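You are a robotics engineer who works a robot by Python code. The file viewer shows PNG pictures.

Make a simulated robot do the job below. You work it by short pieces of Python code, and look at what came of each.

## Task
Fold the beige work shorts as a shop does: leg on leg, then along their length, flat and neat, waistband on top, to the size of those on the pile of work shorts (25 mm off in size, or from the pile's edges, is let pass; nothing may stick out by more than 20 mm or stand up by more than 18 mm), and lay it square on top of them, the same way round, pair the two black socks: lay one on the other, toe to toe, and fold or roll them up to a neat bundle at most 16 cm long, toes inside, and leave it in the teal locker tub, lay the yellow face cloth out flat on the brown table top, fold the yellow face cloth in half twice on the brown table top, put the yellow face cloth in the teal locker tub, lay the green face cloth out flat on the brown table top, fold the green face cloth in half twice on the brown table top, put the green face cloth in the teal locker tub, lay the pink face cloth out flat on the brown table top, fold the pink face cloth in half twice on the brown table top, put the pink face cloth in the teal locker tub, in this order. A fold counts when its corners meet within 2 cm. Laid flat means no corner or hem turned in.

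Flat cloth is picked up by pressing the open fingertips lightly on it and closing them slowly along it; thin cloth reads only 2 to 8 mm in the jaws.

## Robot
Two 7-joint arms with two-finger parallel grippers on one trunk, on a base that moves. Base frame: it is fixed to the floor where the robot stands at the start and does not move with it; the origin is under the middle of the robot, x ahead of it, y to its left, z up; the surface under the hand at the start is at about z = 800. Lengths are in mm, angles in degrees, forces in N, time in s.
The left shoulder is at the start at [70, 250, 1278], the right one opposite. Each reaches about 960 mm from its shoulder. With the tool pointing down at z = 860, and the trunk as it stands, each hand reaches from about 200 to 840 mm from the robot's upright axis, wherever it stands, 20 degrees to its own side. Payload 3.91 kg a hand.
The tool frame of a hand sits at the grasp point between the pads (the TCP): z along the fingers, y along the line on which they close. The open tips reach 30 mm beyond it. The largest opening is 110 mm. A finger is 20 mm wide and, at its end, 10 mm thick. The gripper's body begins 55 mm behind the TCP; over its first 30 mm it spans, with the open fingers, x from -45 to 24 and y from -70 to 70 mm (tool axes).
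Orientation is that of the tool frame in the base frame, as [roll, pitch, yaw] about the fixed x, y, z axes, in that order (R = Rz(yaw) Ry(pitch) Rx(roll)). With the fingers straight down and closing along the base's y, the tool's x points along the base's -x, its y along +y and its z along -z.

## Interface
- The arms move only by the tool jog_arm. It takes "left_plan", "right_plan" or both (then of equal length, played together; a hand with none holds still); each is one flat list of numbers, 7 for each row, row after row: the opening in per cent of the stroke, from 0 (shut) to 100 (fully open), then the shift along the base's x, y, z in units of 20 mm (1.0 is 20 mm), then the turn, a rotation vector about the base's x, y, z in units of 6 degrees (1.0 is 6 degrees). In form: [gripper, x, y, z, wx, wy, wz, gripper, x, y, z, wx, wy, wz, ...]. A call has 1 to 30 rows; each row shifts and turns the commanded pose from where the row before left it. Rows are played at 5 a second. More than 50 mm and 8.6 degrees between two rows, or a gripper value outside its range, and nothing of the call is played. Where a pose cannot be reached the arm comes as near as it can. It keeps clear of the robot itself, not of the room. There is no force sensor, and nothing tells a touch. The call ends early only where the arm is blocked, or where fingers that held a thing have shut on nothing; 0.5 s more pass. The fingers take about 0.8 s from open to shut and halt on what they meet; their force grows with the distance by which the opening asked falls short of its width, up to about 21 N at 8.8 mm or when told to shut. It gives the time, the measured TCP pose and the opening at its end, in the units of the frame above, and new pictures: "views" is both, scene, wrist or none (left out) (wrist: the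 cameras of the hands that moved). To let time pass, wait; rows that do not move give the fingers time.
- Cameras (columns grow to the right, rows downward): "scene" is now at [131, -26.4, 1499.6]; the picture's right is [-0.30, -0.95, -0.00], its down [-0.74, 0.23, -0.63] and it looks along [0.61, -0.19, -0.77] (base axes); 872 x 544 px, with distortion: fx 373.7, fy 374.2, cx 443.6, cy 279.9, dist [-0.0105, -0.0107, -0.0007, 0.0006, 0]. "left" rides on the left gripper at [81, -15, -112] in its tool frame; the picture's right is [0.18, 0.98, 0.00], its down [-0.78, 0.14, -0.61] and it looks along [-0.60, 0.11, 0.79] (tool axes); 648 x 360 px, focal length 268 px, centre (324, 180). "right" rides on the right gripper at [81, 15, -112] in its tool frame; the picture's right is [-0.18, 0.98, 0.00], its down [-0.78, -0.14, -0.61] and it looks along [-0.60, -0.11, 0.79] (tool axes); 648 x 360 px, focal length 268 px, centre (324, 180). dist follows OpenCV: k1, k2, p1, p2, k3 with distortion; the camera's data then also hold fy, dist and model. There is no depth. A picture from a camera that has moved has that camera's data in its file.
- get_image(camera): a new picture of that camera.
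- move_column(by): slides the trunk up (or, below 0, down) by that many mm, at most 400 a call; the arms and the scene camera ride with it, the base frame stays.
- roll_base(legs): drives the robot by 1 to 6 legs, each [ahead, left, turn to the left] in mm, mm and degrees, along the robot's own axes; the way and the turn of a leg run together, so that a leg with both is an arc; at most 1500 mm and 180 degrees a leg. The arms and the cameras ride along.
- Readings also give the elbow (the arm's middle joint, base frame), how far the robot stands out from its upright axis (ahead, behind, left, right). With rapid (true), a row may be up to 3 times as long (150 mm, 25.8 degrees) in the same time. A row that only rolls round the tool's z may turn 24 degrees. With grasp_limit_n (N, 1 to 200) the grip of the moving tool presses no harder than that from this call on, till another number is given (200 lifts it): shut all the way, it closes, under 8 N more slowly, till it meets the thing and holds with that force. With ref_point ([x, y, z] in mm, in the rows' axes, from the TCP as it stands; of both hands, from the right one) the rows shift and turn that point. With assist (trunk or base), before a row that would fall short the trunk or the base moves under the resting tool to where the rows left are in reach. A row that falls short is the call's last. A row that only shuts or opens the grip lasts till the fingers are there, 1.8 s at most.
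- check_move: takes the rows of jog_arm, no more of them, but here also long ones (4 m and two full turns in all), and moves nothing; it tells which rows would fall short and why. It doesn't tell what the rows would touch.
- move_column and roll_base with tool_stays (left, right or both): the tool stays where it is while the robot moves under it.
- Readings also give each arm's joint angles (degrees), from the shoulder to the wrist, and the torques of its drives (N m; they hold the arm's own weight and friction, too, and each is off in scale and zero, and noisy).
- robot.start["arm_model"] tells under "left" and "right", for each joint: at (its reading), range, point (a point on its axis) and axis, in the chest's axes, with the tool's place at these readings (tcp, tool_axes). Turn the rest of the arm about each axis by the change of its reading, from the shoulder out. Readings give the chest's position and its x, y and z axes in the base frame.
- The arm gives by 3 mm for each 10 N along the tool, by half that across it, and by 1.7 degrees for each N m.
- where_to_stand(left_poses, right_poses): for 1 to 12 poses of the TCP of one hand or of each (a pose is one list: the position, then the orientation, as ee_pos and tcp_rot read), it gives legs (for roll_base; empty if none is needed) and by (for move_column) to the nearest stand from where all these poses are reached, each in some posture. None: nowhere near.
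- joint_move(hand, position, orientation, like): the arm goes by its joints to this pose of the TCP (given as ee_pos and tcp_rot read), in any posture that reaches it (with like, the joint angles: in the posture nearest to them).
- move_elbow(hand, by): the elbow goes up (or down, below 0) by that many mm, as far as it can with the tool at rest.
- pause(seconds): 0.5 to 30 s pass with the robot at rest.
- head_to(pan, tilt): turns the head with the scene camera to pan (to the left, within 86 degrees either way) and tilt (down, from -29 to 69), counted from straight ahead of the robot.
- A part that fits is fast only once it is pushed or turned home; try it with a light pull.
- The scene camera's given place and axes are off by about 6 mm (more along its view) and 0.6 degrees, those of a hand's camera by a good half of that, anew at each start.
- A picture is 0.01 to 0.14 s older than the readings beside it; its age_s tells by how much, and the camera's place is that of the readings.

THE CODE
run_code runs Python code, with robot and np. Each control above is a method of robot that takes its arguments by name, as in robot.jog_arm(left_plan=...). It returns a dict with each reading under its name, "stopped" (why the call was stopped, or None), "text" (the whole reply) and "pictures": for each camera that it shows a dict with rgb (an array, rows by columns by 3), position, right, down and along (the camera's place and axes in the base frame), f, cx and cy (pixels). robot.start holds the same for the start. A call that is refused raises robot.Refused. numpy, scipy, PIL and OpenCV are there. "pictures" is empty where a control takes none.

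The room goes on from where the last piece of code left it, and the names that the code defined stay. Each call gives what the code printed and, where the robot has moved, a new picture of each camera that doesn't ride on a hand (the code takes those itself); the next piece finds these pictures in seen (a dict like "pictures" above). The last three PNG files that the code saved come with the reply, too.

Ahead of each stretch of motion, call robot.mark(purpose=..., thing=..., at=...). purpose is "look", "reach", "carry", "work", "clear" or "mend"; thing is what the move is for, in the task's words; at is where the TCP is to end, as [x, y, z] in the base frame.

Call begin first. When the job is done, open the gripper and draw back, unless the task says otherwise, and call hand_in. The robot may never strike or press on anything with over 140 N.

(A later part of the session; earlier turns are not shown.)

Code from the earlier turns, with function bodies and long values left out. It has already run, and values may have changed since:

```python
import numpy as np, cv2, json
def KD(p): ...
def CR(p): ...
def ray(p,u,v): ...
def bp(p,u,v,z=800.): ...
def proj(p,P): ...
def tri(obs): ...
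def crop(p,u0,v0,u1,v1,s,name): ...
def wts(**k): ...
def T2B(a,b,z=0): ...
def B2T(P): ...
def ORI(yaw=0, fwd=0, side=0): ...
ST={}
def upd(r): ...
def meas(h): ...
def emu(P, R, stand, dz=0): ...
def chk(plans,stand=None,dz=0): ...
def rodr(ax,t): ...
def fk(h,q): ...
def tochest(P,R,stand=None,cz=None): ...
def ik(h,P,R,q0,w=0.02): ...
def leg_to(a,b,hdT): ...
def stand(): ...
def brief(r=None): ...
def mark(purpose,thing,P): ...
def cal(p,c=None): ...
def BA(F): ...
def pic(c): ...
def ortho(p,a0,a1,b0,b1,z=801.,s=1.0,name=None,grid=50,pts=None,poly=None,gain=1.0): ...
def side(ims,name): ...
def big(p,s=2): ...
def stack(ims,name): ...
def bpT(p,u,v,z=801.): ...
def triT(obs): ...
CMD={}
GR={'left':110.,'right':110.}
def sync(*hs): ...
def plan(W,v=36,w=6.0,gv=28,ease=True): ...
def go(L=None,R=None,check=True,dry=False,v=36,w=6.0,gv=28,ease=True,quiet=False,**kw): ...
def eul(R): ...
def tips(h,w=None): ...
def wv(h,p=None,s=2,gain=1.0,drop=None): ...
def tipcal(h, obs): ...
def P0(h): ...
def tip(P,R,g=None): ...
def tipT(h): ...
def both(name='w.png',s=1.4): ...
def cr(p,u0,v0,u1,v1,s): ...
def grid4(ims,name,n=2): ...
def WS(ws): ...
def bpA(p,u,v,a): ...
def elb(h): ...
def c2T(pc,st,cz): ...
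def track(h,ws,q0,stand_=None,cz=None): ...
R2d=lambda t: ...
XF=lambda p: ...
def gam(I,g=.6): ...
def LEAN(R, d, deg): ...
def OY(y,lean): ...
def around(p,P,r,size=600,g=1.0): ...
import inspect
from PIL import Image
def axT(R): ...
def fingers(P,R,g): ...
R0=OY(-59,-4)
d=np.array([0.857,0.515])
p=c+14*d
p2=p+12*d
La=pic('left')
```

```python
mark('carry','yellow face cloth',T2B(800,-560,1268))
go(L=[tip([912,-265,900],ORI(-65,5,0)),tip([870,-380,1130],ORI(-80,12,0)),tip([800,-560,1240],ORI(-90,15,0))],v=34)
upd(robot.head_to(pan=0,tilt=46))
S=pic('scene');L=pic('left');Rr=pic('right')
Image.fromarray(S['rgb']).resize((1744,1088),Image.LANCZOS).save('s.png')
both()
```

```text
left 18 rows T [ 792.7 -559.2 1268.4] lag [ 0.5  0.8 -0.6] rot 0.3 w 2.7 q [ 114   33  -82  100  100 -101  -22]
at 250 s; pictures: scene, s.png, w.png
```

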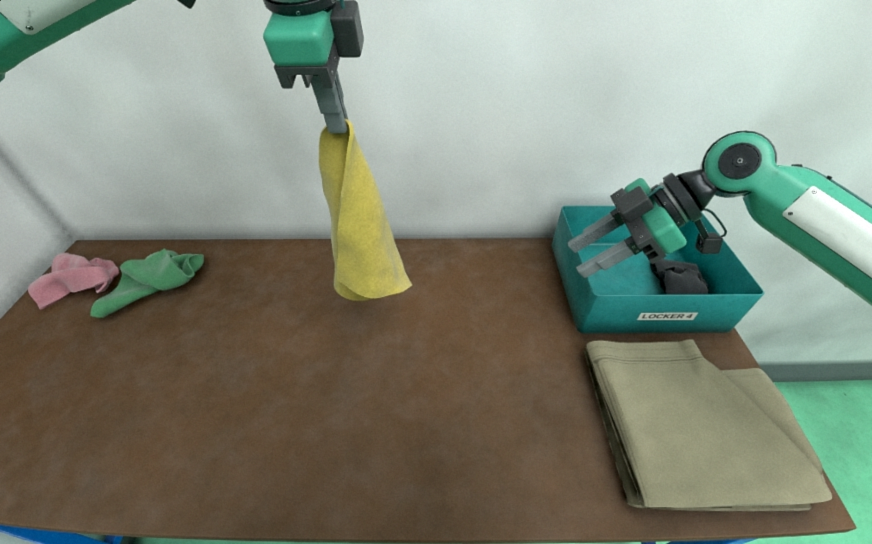

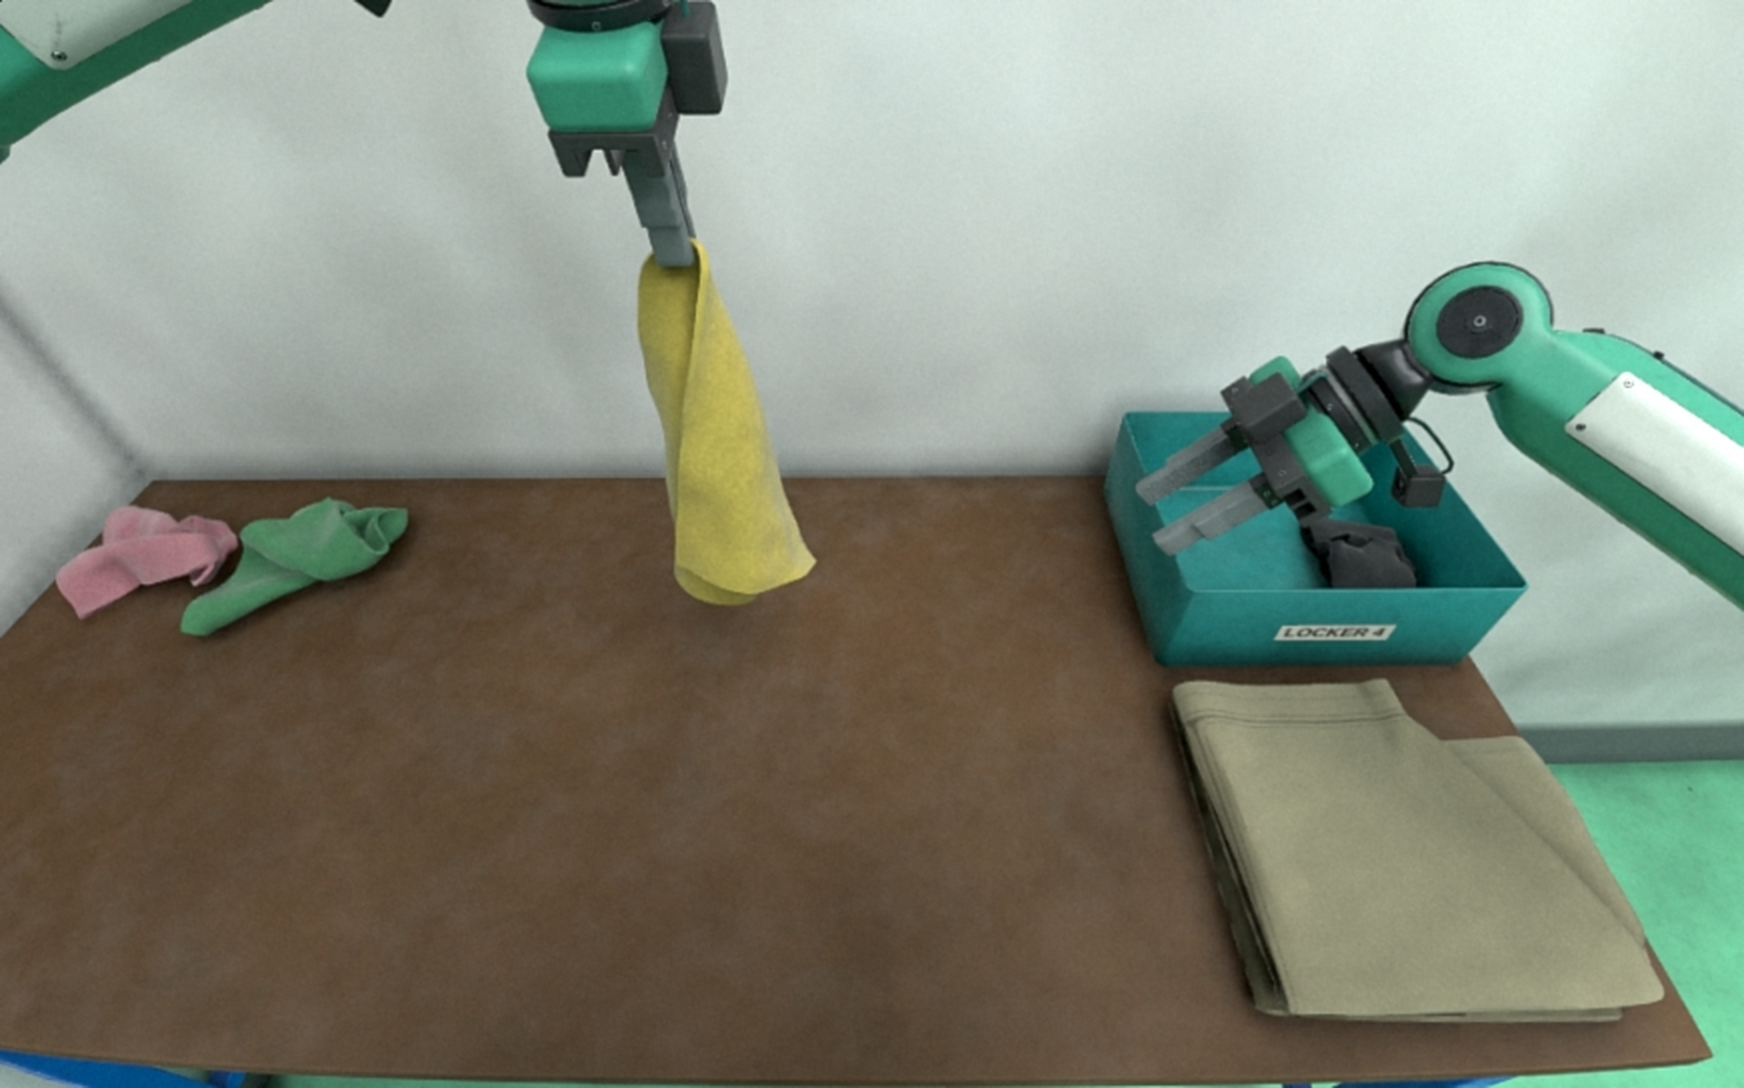

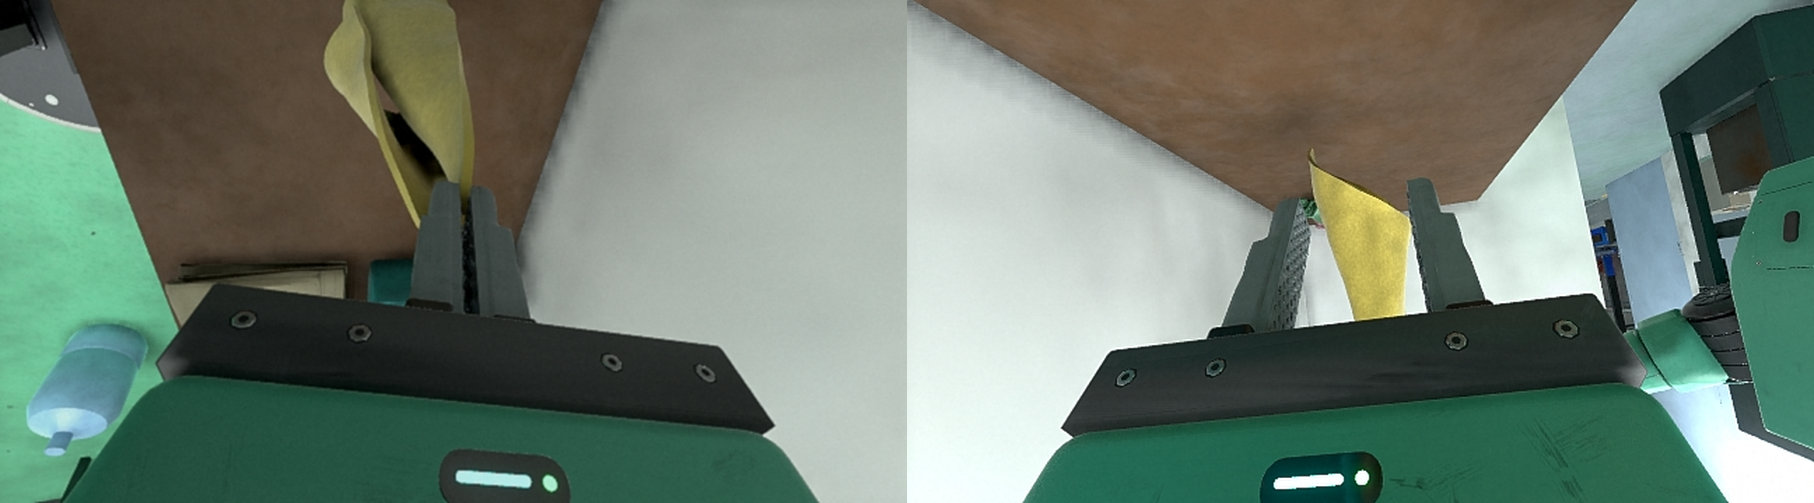

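```python
S30,L30,R30=S,L,Rr
side([cr(S,290,100,430,320,5),cr(L,200,0,380,220,5)],'z.png')
side([cr(Rr,250,80,400,240,6)],'z2.png')
```

```text
at 250 s; pictures: z.png, z2.png
```

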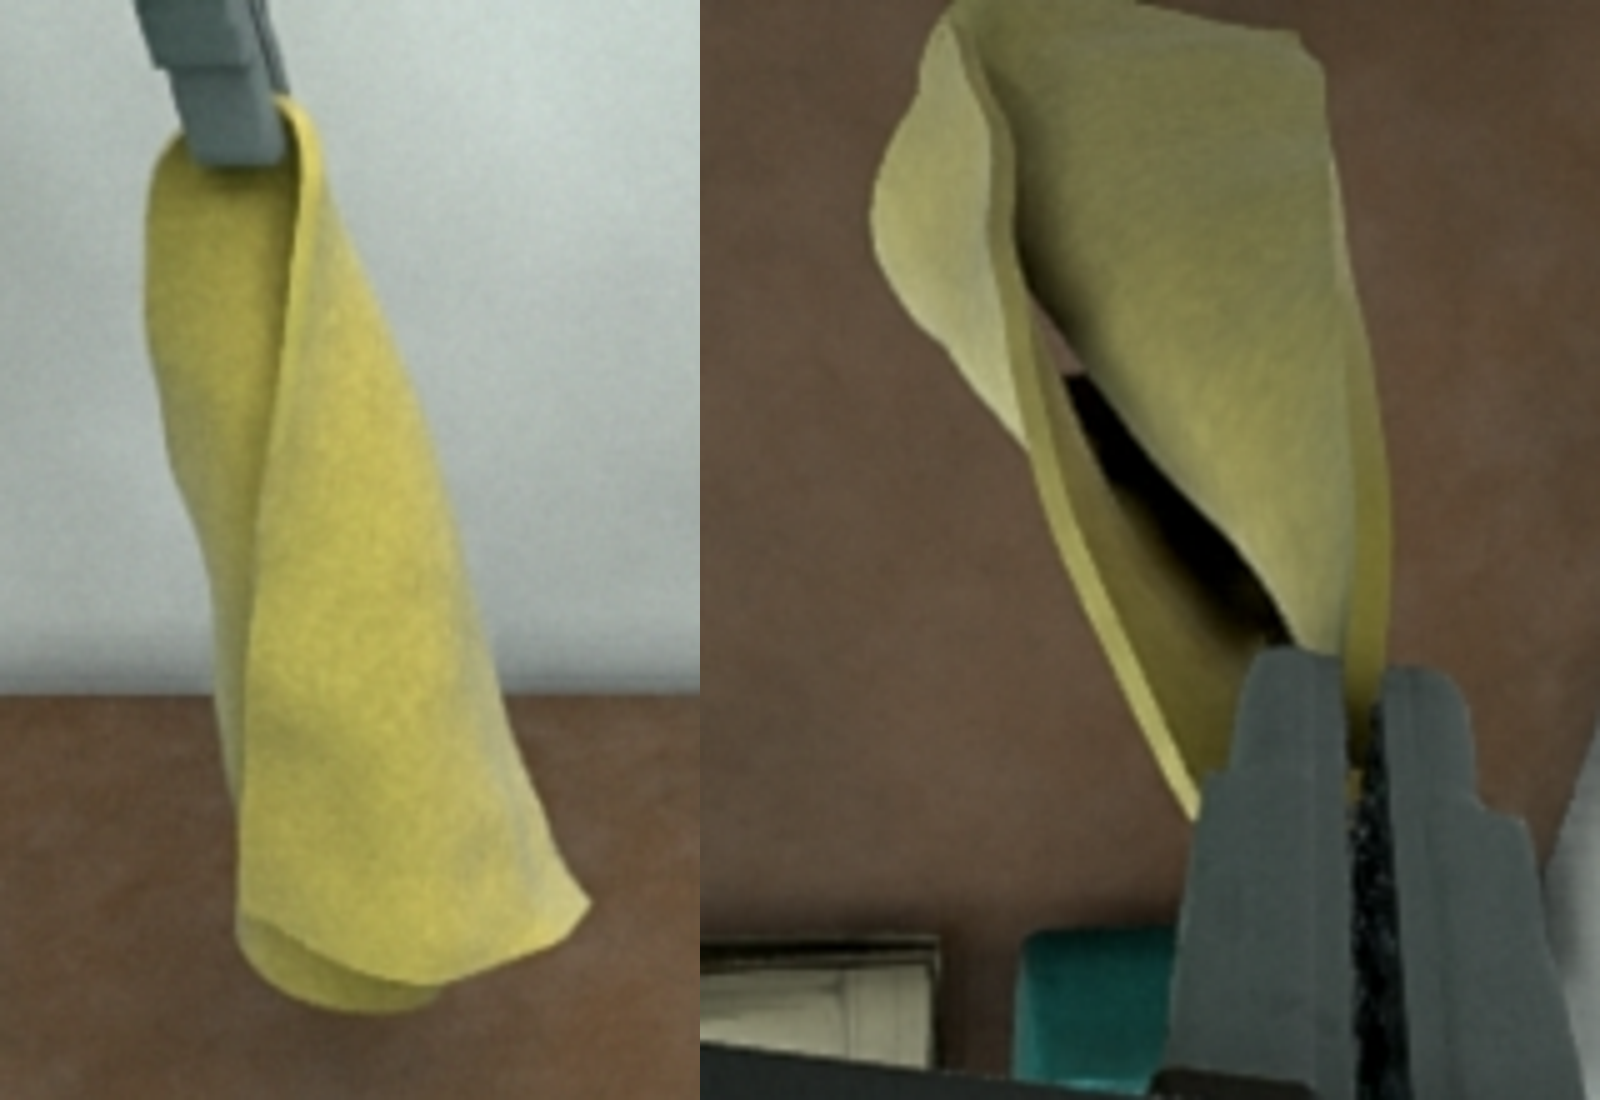

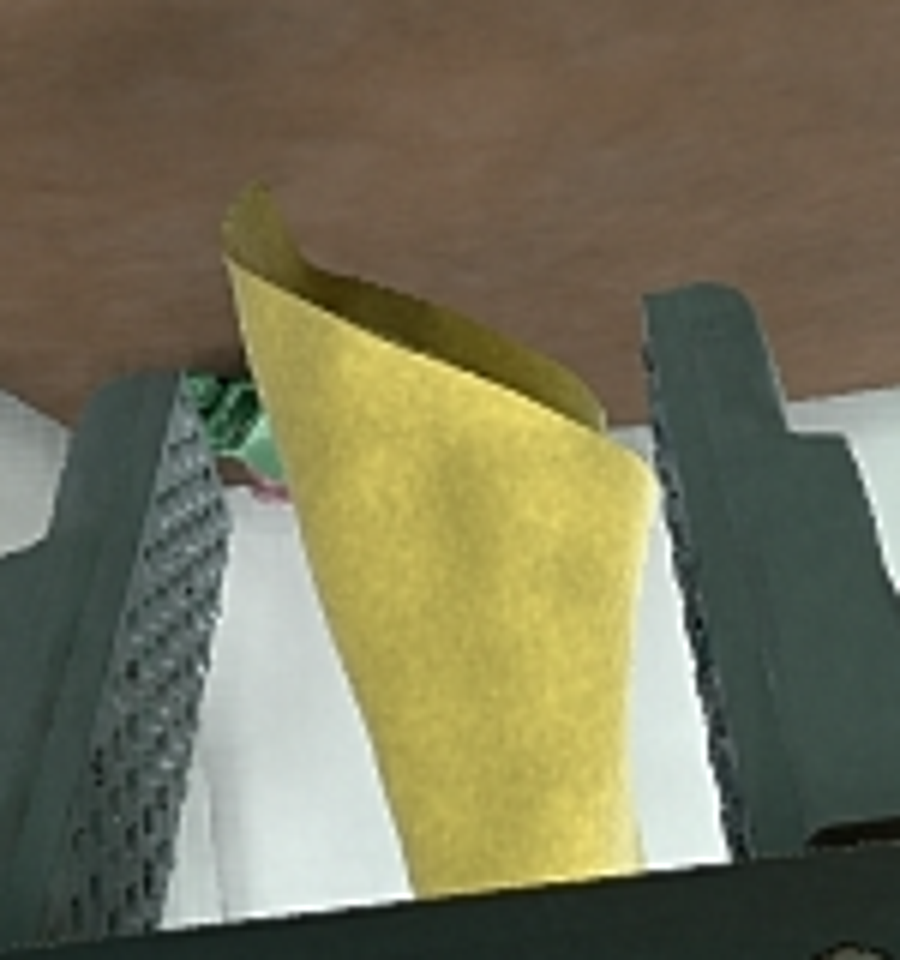

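```python
print('A',triT([(S,338.6,283),(L,249,5)]))
print('fold',triT([(S,408,281),(Rr,250+228/6,80+262/6)]))
print('near bottom',triT([(S,376,297),(Rr,250+655/6,80+470/6)]))
print(ST["left joints allow a turn about the tool's z of"],ST["right joints allow a turn about the tool's z of"])
print(ST['left_joint angles'],ST['right_joint angles'])
print([ (j.get('range')) for j in robot.start['arm_model']['left']['joints']] if 'joints' in robot.start['arm_model']['left'] else robot.start['arm_model']['left'])
print(B2T(L['position']),B2T(Rr['position']),B2T(S['position']))
```

```text
A (array([ 763.5, -521.3, 1012.2]), array([1.5, 1.5]))
fold (array([ 858.5, -613.6,  916.8]), array([0.8, 0.8]))
near bottom (array([ 751.4, -576.2,  988.4]), array([2.3, 2.3]))
[150.0, -200.0] [230.0, -120.0]
[113.6, 33.2, -82.0, 99.8, 99.5, -101.1, -21.8] [64.6, 58.6, -57.6, 106.4, 113.0, -72.5, -48.8]
{'at': [152.06, -4.38, -139.99, 133.72, 145.25, -25.42, 69.95], 'range': [[-66.0, 170.0], [-23.0, 147.0], [-147.0, 147.0], [2.0, 144.0], [-164.0, 164.0], [-115.0, 115.0], [-172.0, 172.0]], 'point': [[66.3, 176.4, 0.2], [66.3, 252.0, 0.1], [122.1, 243.0, 106.0], [265.3, 209.1, 345.1], [299.0, 150.4, 245.9], [337.3, 46.8, 19.9], [337.6, 46.3, -35.1]], 'axis': [[0.0, -1.0, 0.0016], [-0.8848, 0.0007, 0.466], [-0.4646, 0.0751, -0.8823], [0.5961, 0.7633, -0.249], [-0.1521, 0.4119, 0.8985], [-0.9391, -0.3435, -0.0015], [-0.0052, 0.0098, 0.9999]], 'slides': [False, False, False, False, False, False, False], 'tcp': [338.3, 44.9, -170.1], 'tool_axes': [[-1.0, -0.0007, -0.0052], [-0.0006, 1.0, -0.0098], [0.0052, -0.0098, -0.9999]]}
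[ 747.47576671 -479.4718169  1368.89018814] [  763.64025525 -1037.33968062  1079.95236155] [ 367.41057707 -683.1881517  1428.90446245]
at 250 s; pictures: none, as the robot has not moved
```

```python
def onsphere(p,u,v,C,r):
    o=np.array(B2T(p['position'])); q=np.array(bpT(p,u,v,o[2]-100)); dd=(q-o)/np.linalg.norm(q-o)
    b=(o-C)@dd; c=(o-C)@(o-C)-r*r
    t=-b+np.sqrt(b*b-c); return (o+t*dd).round(1)
H=tipT('left')
print(H)
for nm,uv in [('A',(249,5)),('B',(320,7)),('B2',(325,14)),('mid',(290,1))]:
    P=onsphere(L,*uv,H,234); print(nm,P,proj(S,T2B(*P)),proj(Rr,T2B(*P)))
print('O',onsphere(Rr,250+258/6,80+185/6,H,350) )
print('bulge',triT([(S,345,296),(Rr,350,150)]),triT([(S,360,301),(Rr,340,140)]))
```

```text
[ 800.5 -559.4 1239.7]
A [ 764.4 -522.8 1011.4] [[340.23374889 281.97155502]] [[352.89272529 177.00877019]]
B [ 842.9 -512.2 1014.5] [[342.34937695 246.85091873]] [[314.02145136 184.97061855]]
B2 [ 849.9 -518.2 1014.7] [[346.61516246 244.0095164 ]] [[310.06337637 185.26822385]]
mid [ 808.8 -512.2 1010.7] [[338.95530403 262.48004982]] [[330.64423579 180.62765998]]
O [ 847.8 -615.   897.4]
bulge (array([ 769. , -520.3,  962.3]), array([8.3, 8.3])) (array([ 782. , -538.8,  941.2]), array([3.9, 3.9]))
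at 250 s; pictures: none, as the robot has not moved
```

```python
seqL=[tip([800,-560,1240],ORI(0,8,0)),tip([800,-560,1240],ORI(100,0,0))]
try: go(L=seqL,dry=True,w=20)
except Exception as e: print('X',str(e)[:400])
try: go(L=seqL,dry=True,w=8)
except Exception as e: print('X',str(e)[:400])
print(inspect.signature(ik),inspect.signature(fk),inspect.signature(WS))
ws=seqL+[tip([900,-565,1100],ORI(90,10,0)),tip([980,-565,1040],ORI(90,20,0)),tip([850,-565,900],ORI(90,40,0)),tip([700,-565,812],ORI(90,55,0))]
print(track('left',WS(ws),np.array(ST['left_joint angles'])))
```

```text
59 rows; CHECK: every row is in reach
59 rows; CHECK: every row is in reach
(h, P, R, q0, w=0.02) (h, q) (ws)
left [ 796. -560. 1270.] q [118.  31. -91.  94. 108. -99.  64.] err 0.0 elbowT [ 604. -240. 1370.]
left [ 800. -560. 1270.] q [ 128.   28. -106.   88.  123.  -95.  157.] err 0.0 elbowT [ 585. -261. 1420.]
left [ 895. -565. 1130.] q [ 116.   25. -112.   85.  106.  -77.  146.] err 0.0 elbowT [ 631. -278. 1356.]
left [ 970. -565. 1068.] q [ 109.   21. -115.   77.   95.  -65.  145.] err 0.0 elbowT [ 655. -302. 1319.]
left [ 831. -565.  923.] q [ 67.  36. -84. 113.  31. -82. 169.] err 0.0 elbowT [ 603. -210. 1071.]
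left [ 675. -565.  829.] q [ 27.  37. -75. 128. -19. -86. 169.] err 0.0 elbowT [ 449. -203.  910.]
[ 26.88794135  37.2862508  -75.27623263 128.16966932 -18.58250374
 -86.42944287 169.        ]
at 253 s; pictures: scene
```

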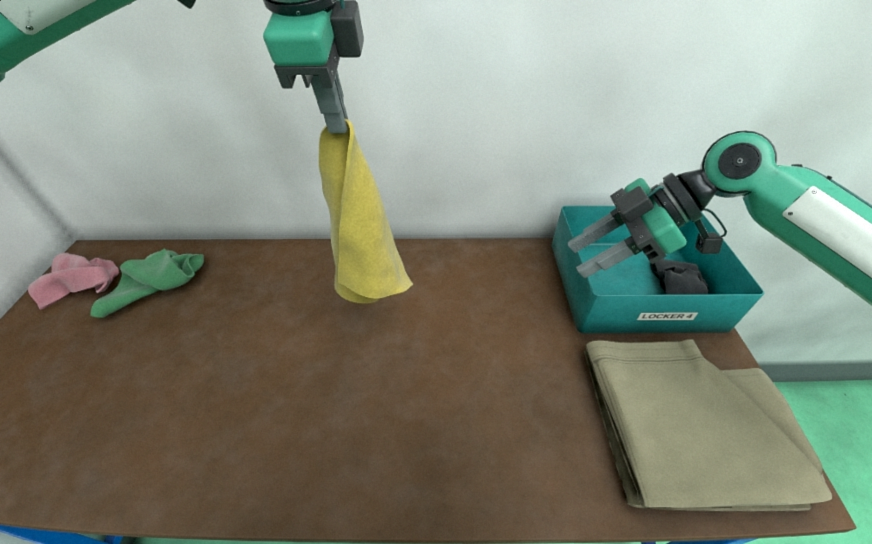

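```python
for yw,fw,sd in [(90,50,0),(90,50,-20),(80,50,0),(90,45,20)]:
    ws=[tip([800,-560,1240],ORI(0,8,0)),tip([800,-560,1240],ORI(100,0,0)),tip([900,-565,1100],ORI(90,10,0)),tip([980,-565,1040],ORI(yw,20,sd/2)),tip([850,-565,900],ORI(yw,40,sd)),tip([700,-565,812],ORI(yw,fw,sd))]
    try: go(L=ws,dry=True)
    except Exception as e: print('X',str(e)[:400])
import dis
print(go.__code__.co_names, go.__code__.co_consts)
```

```text
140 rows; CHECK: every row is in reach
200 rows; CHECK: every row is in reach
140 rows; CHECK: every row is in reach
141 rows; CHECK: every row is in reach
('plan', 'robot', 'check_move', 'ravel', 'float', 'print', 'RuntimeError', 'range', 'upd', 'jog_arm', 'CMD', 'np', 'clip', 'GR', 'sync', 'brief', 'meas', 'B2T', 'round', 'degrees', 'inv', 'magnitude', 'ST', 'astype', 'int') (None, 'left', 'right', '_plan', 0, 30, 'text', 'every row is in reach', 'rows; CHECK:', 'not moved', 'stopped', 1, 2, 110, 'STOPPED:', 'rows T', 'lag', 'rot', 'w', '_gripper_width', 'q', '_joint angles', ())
at 253 s; pictures: scene
```

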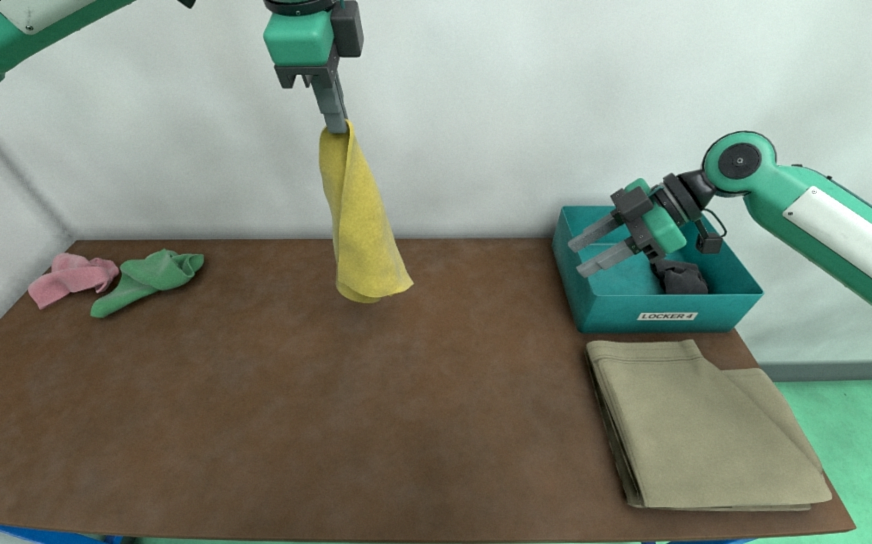

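```python
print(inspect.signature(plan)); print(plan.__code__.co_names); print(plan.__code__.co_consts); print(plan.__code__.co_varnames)
print(CMD)
out=plan(L=[tip([800,-560,1200],ORI(-80,15,0),20)]) if 'L' in inspect.signature(plan).parameters else None
print(out)
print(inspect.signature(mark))
```

```text
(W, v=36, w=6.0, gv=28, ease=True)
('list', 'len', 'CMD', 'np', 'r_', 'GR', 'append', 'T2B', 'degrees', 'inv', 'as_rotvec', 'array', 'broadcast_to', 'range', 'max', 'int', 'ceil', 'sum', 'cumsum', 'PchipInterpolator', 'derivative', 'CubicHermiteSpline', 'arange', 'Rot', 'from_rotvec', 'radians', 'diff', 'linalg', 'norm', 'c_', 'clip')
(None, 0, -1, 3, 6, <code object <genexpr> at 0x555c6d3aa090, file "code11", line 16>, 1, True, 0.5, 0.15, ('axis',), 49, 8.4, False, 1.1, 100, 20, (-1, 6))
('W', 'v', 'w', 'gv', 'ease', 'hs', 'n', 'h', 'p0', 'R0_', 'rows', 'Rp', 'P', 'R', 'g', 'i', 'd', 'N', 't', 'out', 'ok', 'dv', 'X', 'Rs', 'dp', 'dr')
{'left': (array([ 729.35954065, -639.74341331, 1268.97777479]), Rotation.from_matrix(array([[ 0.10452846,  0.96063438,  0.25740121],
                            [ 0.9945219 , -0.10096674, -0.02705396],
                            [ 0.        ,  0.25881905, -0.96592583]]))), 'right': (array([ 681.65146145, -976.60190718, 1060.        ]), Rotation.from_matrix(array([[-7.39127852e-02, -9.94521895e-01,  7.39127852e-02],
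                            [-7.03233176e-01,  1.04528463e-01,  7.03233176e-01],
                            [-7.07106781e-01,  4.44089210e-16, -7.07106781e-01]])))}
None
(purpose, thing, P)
at 253 s; pictures: none, as the robot has not moved
```

```python
from scipy.interpolate import PchipInterpolator, CubicHermiteSpline
from scipy.spatial.transform import Rotation as Rot
go_old=go
def plan2(W,v=36,w=6.5,gv=28,ease=True,start=None):
    hs=list(W); n=len(W[hs[0]]); D={}
    for h in hs:
        p0,R0_=(start or CMD)[h][:2]
        P=[np.array(p0,float)];Rs=[R0_];G=[GR[h]]
        for (p,R,g) in W[h]:
            P.append(P[-1] if p is None else np.array(T2B(*p),float)); Rs.append(Rs[-1] if R is None else R); G.append(G[-1] if g is None else g)
        Q=[r.as_quat() for r in Rs]
        for i in range(1,len(Q)):
            if Q[i]@Q[i-1]<0: Q[i]=-Q[i]
        D[h]=(np.array(P),np.array(Q),np.array(G,float),Rs)
    vv=np.broadcast_to(np.array(v,float),(n,))
    d=np.array([max(max(np.linalg.norm(D[h][0][i+1]-D[h][0][i])/vv[i],np.degrees((D[h][3][i+1]*D[h][3][i].inv()).magnitude())/w,abs(D[h][2][i+1]-D[h][2][i])/gv if D[h][2][i+1]>0 else 0.5) for h in hs) for i in range(n)])
    if ease: d[0]+=0.6; d[-1]+=0.6
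    sc=np.ones(n)
    for it in range(60):
        N=np.maximum(1,np.ceil(d*sc-0.15)).astype(int); t=np.r_[0,np.cumsum(N)]; tt=np.arange(t[-1]+1)
        out={};bad=np.zeros(n,bool)
        for h in hs:
            P,Q,G,Rs=D[h]; Y=np.c_[P,Q,G]
            if ease:
                dv=PchipInterpolator(t,Y).derivative()(t) if n>1 else np.tile((Y[1]-Y[0])/t[1],(2,1))
                dv[0]=(Y[1]-Y[0])/(t[1]-t[0])*0.5; dv[-1]=(Y[-1]-Y[-2])/(t[-1]-t[-2])*0.3
                X=CubicHermiteSpline(t,Y,dv)(tt)
            else:
                X=np.array([np.interp(tt,t,Y[:,k]) for k in range(8)]).T
            R=Rot.from_quat(X[:,3:7]); dp=np.diff(X[:,:3],axis=0); dr=np.degrees((R[1:]*R[:-1].inv()).as_rotvec())
            over=(np.linalg.norm(dp,axis=1)>49)|(np.linalg.norm(dr,axis=1)>8.45)
            for k in np.where(over)[0]: bad[np.searchsorted(t,k,side='right')-1]=True
            out[h]=dict(rows=np.c_[np.clip(X[1:,7]/1.1,0,100),dp/20,dr/6],P=X[:,:3],R=R,G=X[:,7])
        if not bad.any(): break
        sc[bad]*=1.05
    return out
def fullcheck(out):
    N=len(next(iter(out.values()))['rows']); idx=np.unique(np.round(np.linspace(0,N,min(N,30)+1)).astype(int)); kw={}
    for h,o in out.items():
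        P=o['P'][idx];R=o['R'][idx]
        kw[h+'_plan']=[float(x) for x in np.c_[np.clip(o['G'][idx][1:]/1.1,0,100),np.diff(P,axis=0)/20,np.degrees((R[1:]*R[:-1].inv()).as_rotvec())/6].ravel()]
    return N,robot.check_move(**kw)['text']
def go(L=None,R=None,check=True,dry=False,v=36,w=6.5,gv=28,ease=True,quiet=False,**kw):
    W={h:x for h,x in (('left',L),('right',R)) if x is not None}
    out=plan2(W,v,w,gv,ease); N=len(next(iter(out.values()))['rows'])
    if check or dry:
        N,txt=fullcheck(out)
        ok='every row is in reach' in txt
        if dry or not ok: print(N,'rows; CHECK:',txt[:700])
        if dry: return ok
        if not ok: raise RuntimeError('not moved')
    k=0; nch=int(np.ceil(N/30)); cuts=kw.pop('cuts',None) or list(np.round(np.linspace(0,N,nch+1)).astype(int))
    for k0,k1 in zip(cuts[:-1],cuts[1:]):
        r=robot.jog_arm(**{h+'_plan':[float(x) for x in o['rows'][k0:k1].ravel()] for h,o in out.items()},**kw); upd(r)
        for h,o in out.items():
            CMD[h]=(o['P'][k1].copy(),o['R'][k1]); GR[h]=float(np.clip(o['G'][k1],0,110))
        if r['stopped']:
            print('STOPPED:',r['stopped']); sync(); break
    if not quiet:
        for h in out:
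            m=meas(h)
            print(h,N,'rows tip',np.round(tipT(h),1),'lag',np.round(np.array(B2T(m[0]))-np.array(B2T(CMD[h][0])),1),'rot',round(np.degrees((m[1]*CMD[h][1].inv()).magnitude()),1),'w',ST[h+'_gripper_width'],'q',np.round(ST[h+'_joint angles']).astype(int))
    return r
print(meas('left'))
for yw,fw,sd in [(90,50,0),(90,50,-20),(80,50,0),(90,45,20)]:
    ws=[tip([800,-560,1240],ORI(0,8,0)),tip([800,-560,1240],ORI(100,0,0)),tip([900,-565,1100],ORI(90,10,0)),tip([980,-565,1040],ORI(yw,20,sd/2)),tip([850,-565,900],ORI(yw,40,sd)),tip([700,-565,812],ORI(yw,fw,sd))]
    go(L=ws,dry=True)
```

```text
(array([ 730.1, -639.2, 1268.7]), Rotation.from_matrix(array([[ 0.10626391,  0.96183809,  0.25214176],
                            [ 0.99433643, -0.10234543, -0.02864399],
                            [-0.00174533,  0.25375756, -0.96726628]])))
52 rows; CHECK: every row is in reach
52 rows; CHECK: every row is in reach
52 rows; CHECK: every row is in reach
52 rows; CHECK: every row is in reach
at 253 s; pictures: scene
```

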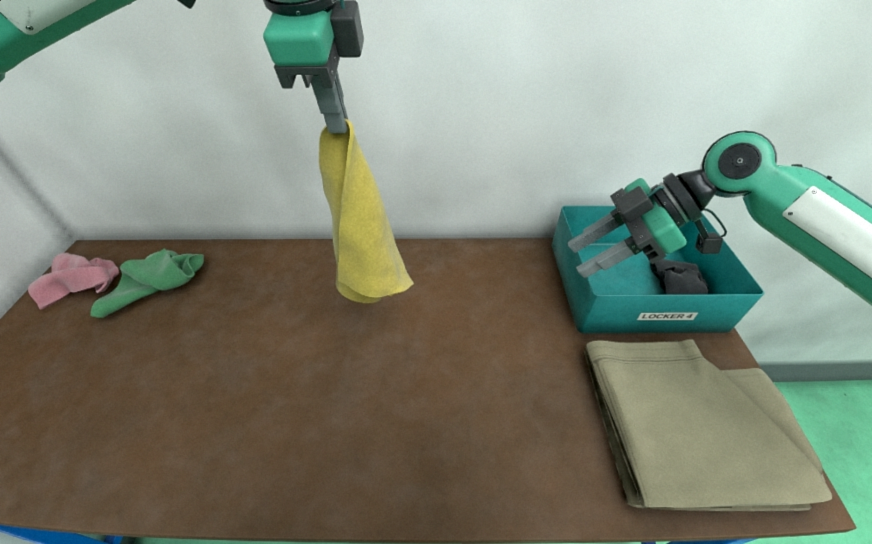

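```python
def HOR(hd,lean=90,yaw=None):
    return LEAN(ORI(hd if yaw is None else yaw,0),(np.cos(np.radians(hd)),np.sin(np.radians(hd))),lean)
print(axT(HOR(20,88)))
Lw=[tip([850,-590,1220],ORI(5,8,0)),tip([910,-620,1195],ORI(102,3,0))]
Rw=[tip([785,-800,1010],HOR(55,68),40),tip([795,-712,980],HOR(20,88),40)]
go(L=Lw,R=Rw,dry=True,w=7.5)
track('right',WS(Rw),np.array(ST['right_joint angles']))
track('left',WS(Lw),np.array(ST['left_joint angles']))
```

```text
[array([-0.0327948 , -0.01193633, -0.99939083]), array([-3.42020143e-01,  9.39692621e-01,  8.32667268e-17]), array([ 0.93912019,  0.34181179, -0.0348995 ])]
29 rows; CHECK: every row is in reach
right [ 769. -823. 1021.] q [ 31.  53. -38. 125.  67. -39.  -4.] err 0.0 elbowT [  436. -1240.   996.]
right [ 767. -722.  981.] q [ -4.  -5. -22. 125.  -3. -35.  -3.] err 0.0 elbowT [ 283. -888.  804.]
left [ 846. -590. 1250.] q [114.  25. -91.  84. 104. -98.  66.] err 0.0 elbowT [ 632. -281. 1356.]
left [ 908. -620. 1225.] q [ 115.   14. -100.   65.  111.  -95.  152.] err 0.0 elbowT [ 651. -349. 1363.]
at 253 s; pictures: scene
```

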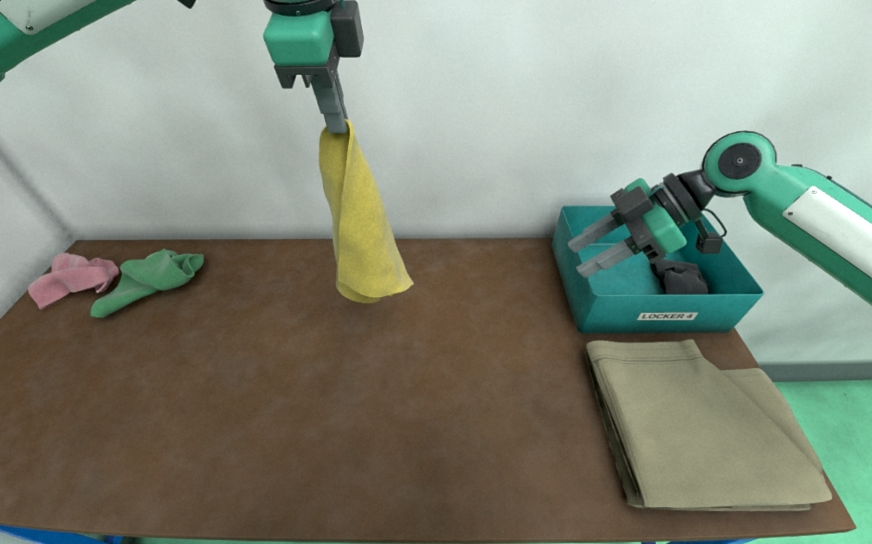

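```python
Lw=[tip([850,-590,1228],ORI(5,8,0)),tip([915,-620,1212],ORI(102,3,0))]
Rw=[tip([800,-805,1020],HOR(58,62),40),tip([808,-722,1012],HOR(27,76),40)]
track('right',WS(Rw),np.array(ST['right_joint angles']))
mark('reach','yellow face cloth',T2B(*Rw[-1][0]))
go(L=Lw,R=Rw,w=7.5)
print(elb('right'))
S=pic('scene');L=pic('left');Rr=pic('right')
Image.fromarray(S['rgb']).resize((1744,1088),Image.LANCZOS).save('s.png')
both()
```

```text
right [ 786. -827. 1034.] q [ 46.  56. -50. 121.  76. -41.  -6.] err 0.0 elbowT [  469. -1252.  1048.]
right [ 782. -735. 1019.] q [ 19.  20. -36. 129.   4. -58.  26.] err 0.0 elbowT [  433. -1058.   851.]
left 29 rows tip [ 915.1 -619.  1211.2] lag [ 0.1  0.8 -0.8] rot 0.4 w 2.7 q [115  14 -98  64 110 -97 152]
right 29 rows tip [ 807.2 -722.2 1012.6] lag [-0.7 -0.2  0.7] rot 0.4 w 41.3 q [ 32  32 -51 130   0 -58  46]
[  486. -1130.   914.]
at 260 s; pictures: scene, s.png, w.png
```

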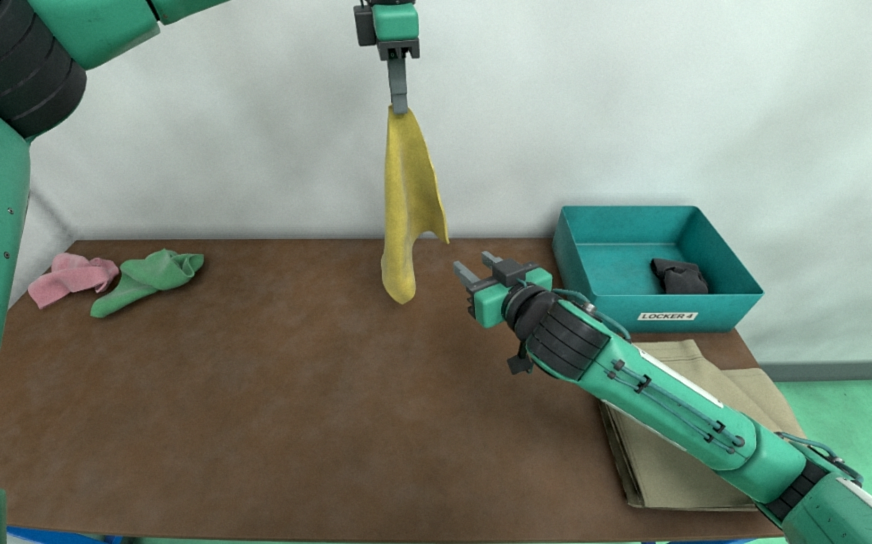

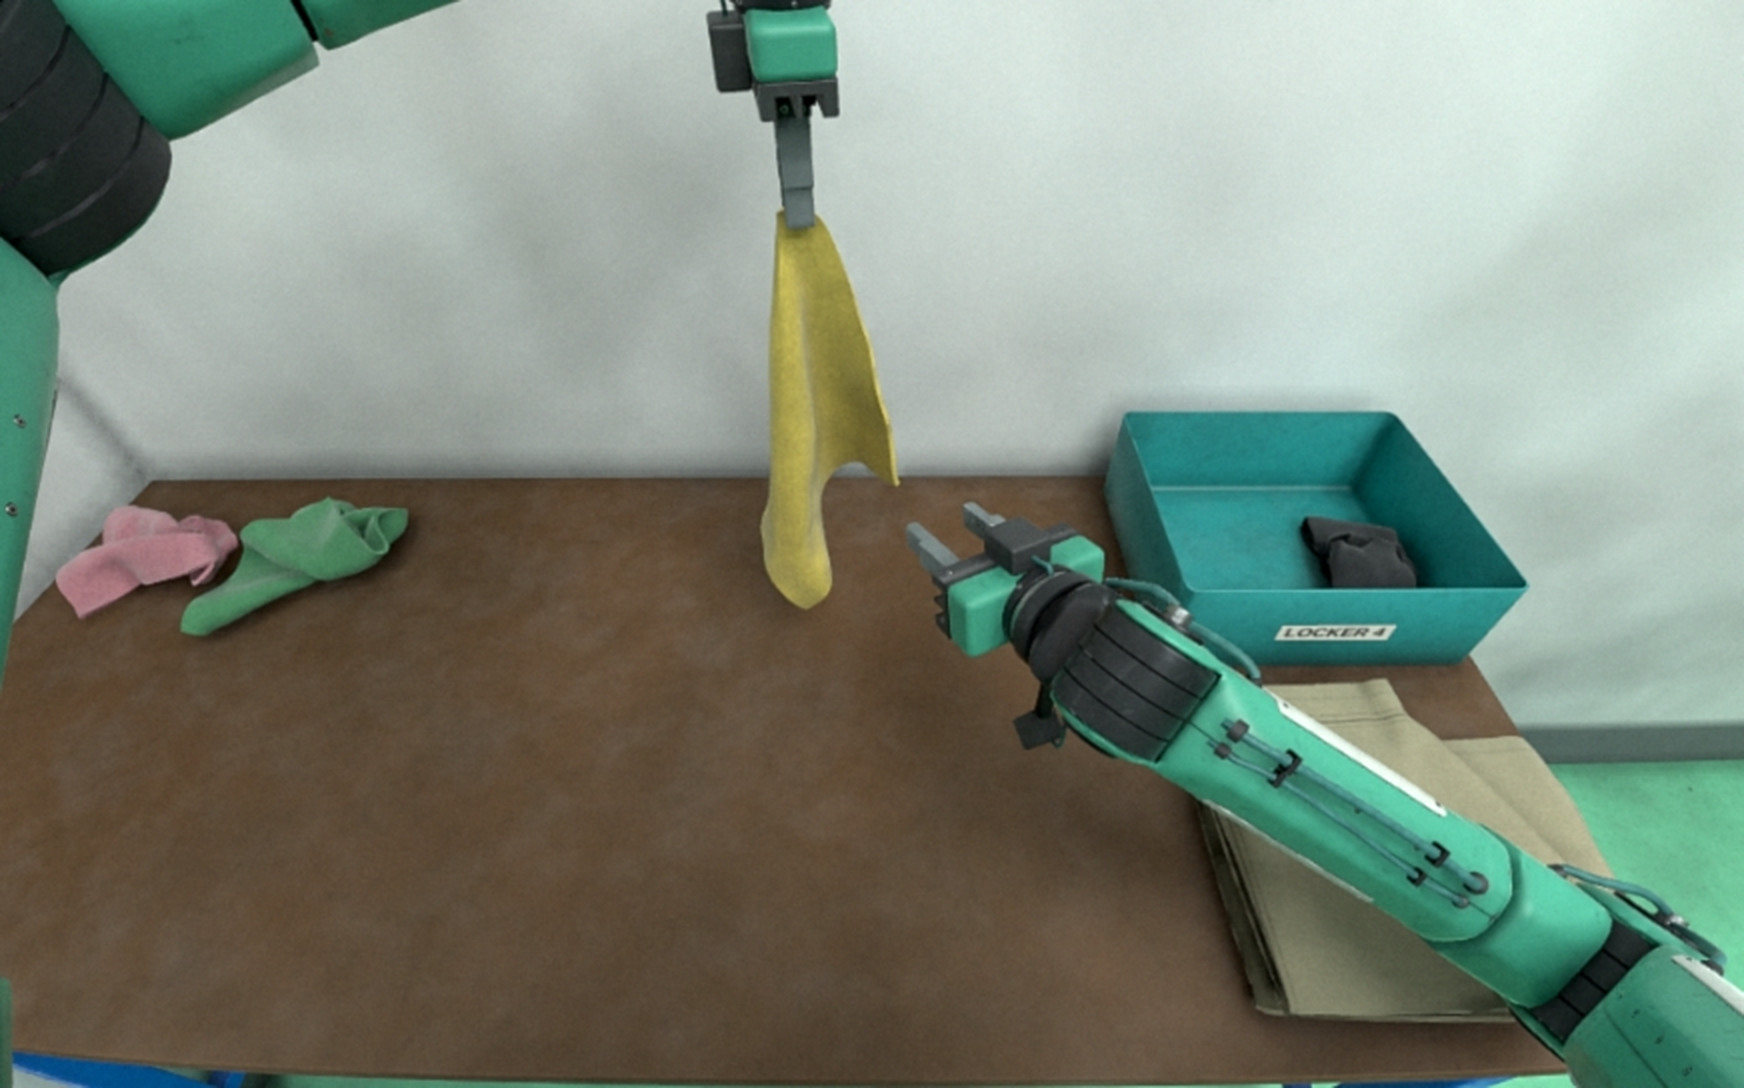

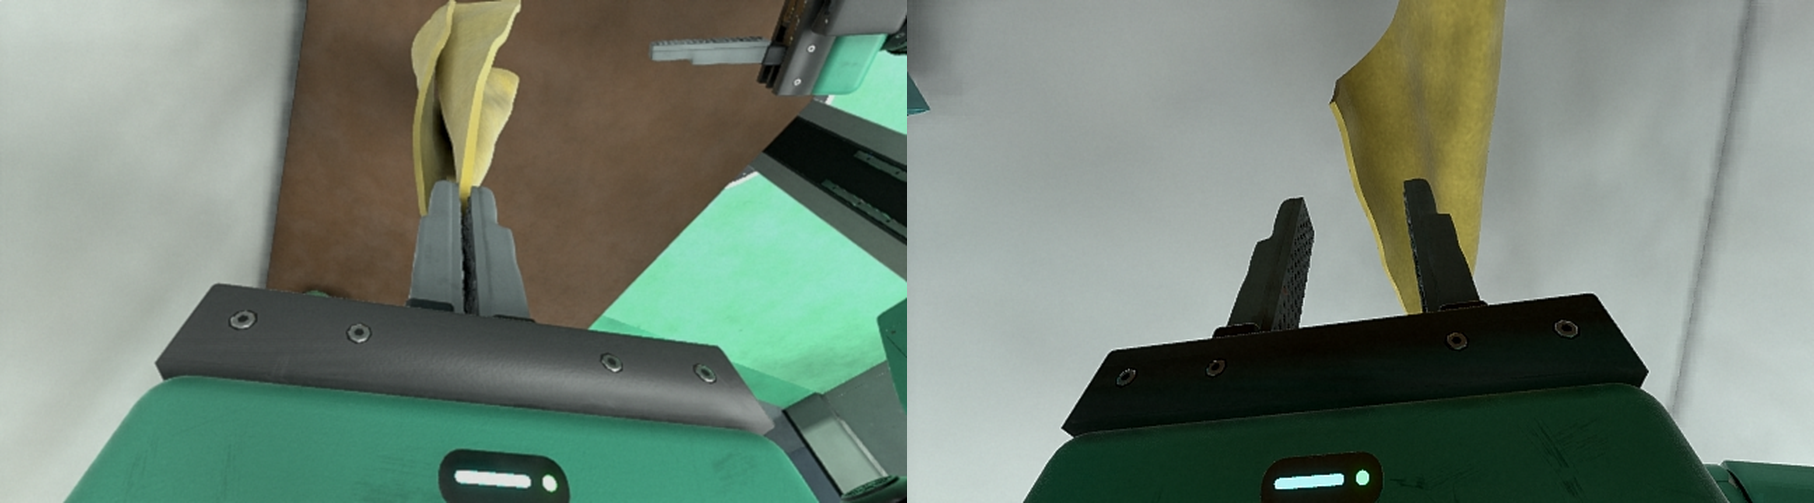

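```python
side([cr(S,370,180,470,310,6),cr(Rr,270,0,440,160,5)],'z.png')
print('B',triT([(S,448.5,243),(Rr,304.5,72)]))
```

```text
B (array([ 904.2, -689.4,  969.2]), array([1.4, 1.4]))
at 260 s; pictures: z.png
```

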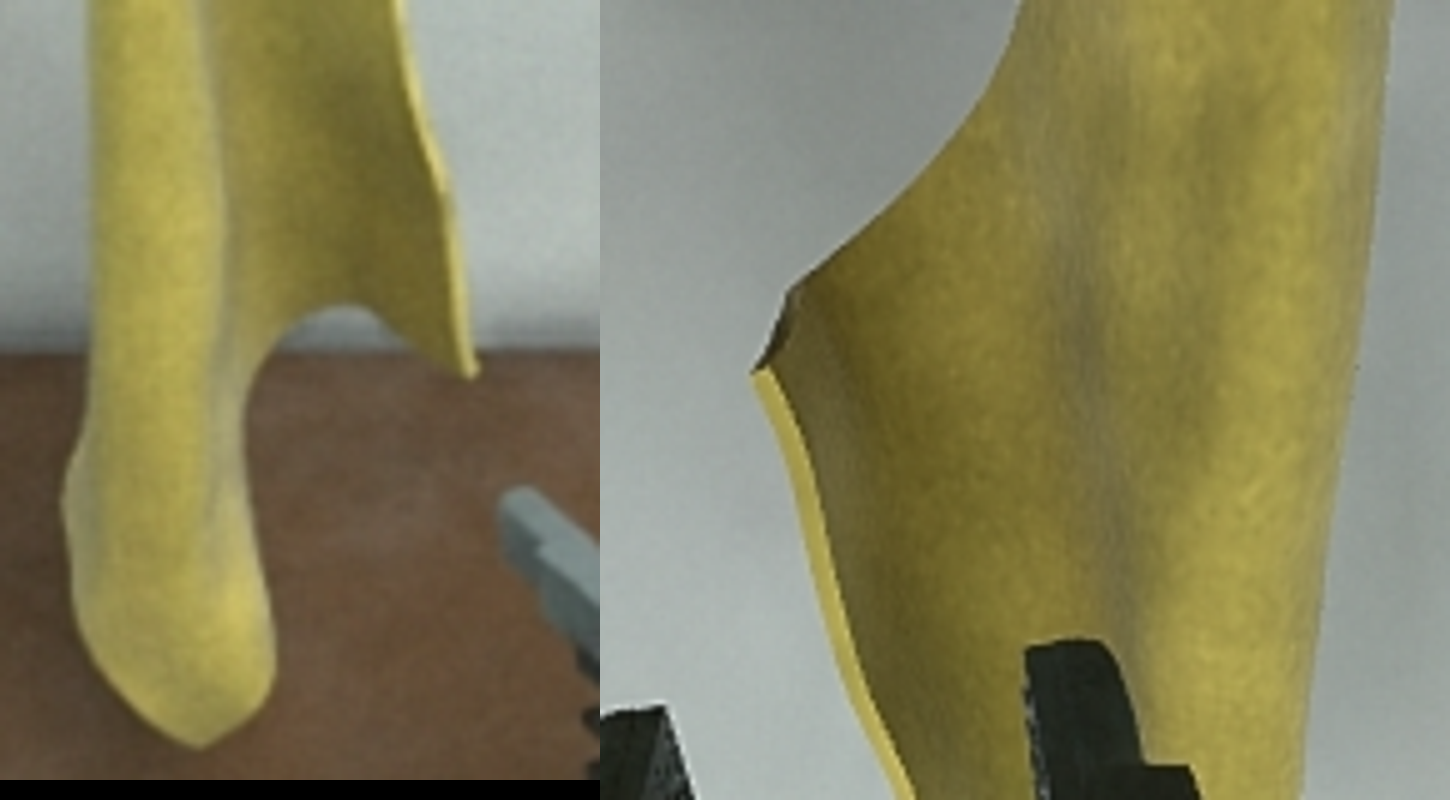

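```python
Bc=np.array([904.2,-689.4,969.2]); hd=24; u=np.array([np.cos(np.radians(hd)),np.sin(np.radians(hd)),0])
Rg=HOR(hd,76)
g1=Bc-30*u+[0,0,24]; g2=Bc+26*u+[0,0,10]
mark('reach','yellow face cloth',T2B(*tip(g2,Rg)[0]))
upd(robot.move_elbow(hand='right',by=110)); print(elb('right'),ST['right_joint angles'])
track('right',WS([tip(g1,Rg),tip(g2,Rg)]),np.array(ST['right_joint angles']))
go(R=[tip(g1,Rg,36),tip(g2,Rg,36)],dry=True)
```

```text
[  545. -1179.  1018.] [53.1, 41.1, -74.5, 129.7, -5.2, -59.7, 70.1]
right [ 850. -713. 1000.] q [ 54.  34. -74. 116.  -6. -55.  71.] err 0.0 elbowT [  571. -1140.  1011.]
right [ 901. -691.  986.] q [ 56.  29. -74. 105.  -5. -50.  71.] err 0.0 elbowT [  592. -1108.  1009.]
6 rows; CHECK: every row is in reach
at 262 s; pictures: scene
```

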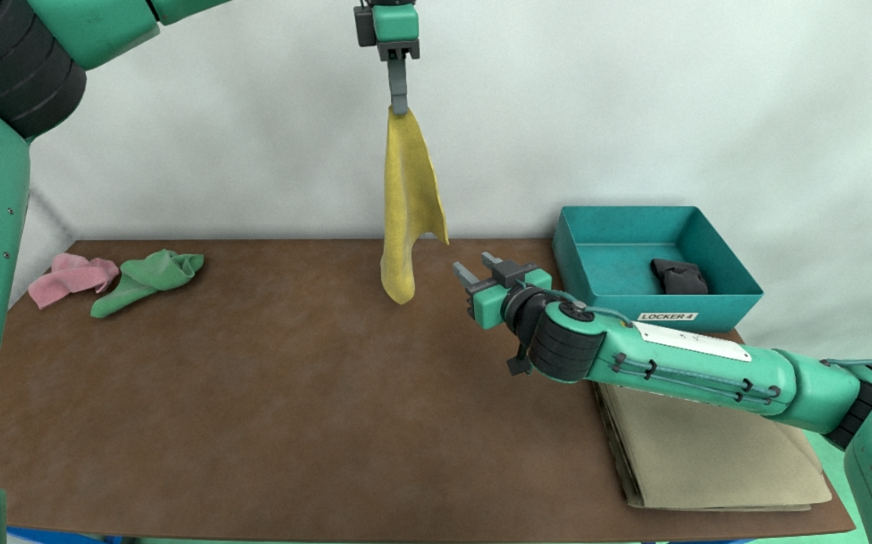

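```python
go(R=[tip(g1,Rg,36),tip(g2,Rg,36)],v=[28,18])
print(elb('right'))
S=pic('scene');L=pic('left');Rr=pic('right')
side([cr(S,370,170,530,330,5),cr(Rr,200,40,440,240,4)],'z.png')
both()
```

```text
right 8 rows tip [ 927.3 -678.3  979.5] lag [-0.6  0.4  0.5] rot 0.5 w 37.4 q [ 57  29 -74 106  -5 -51  70]
[  593. -1109.  1008.]
at 265 s; pictures: scene, z.png, w.png
```

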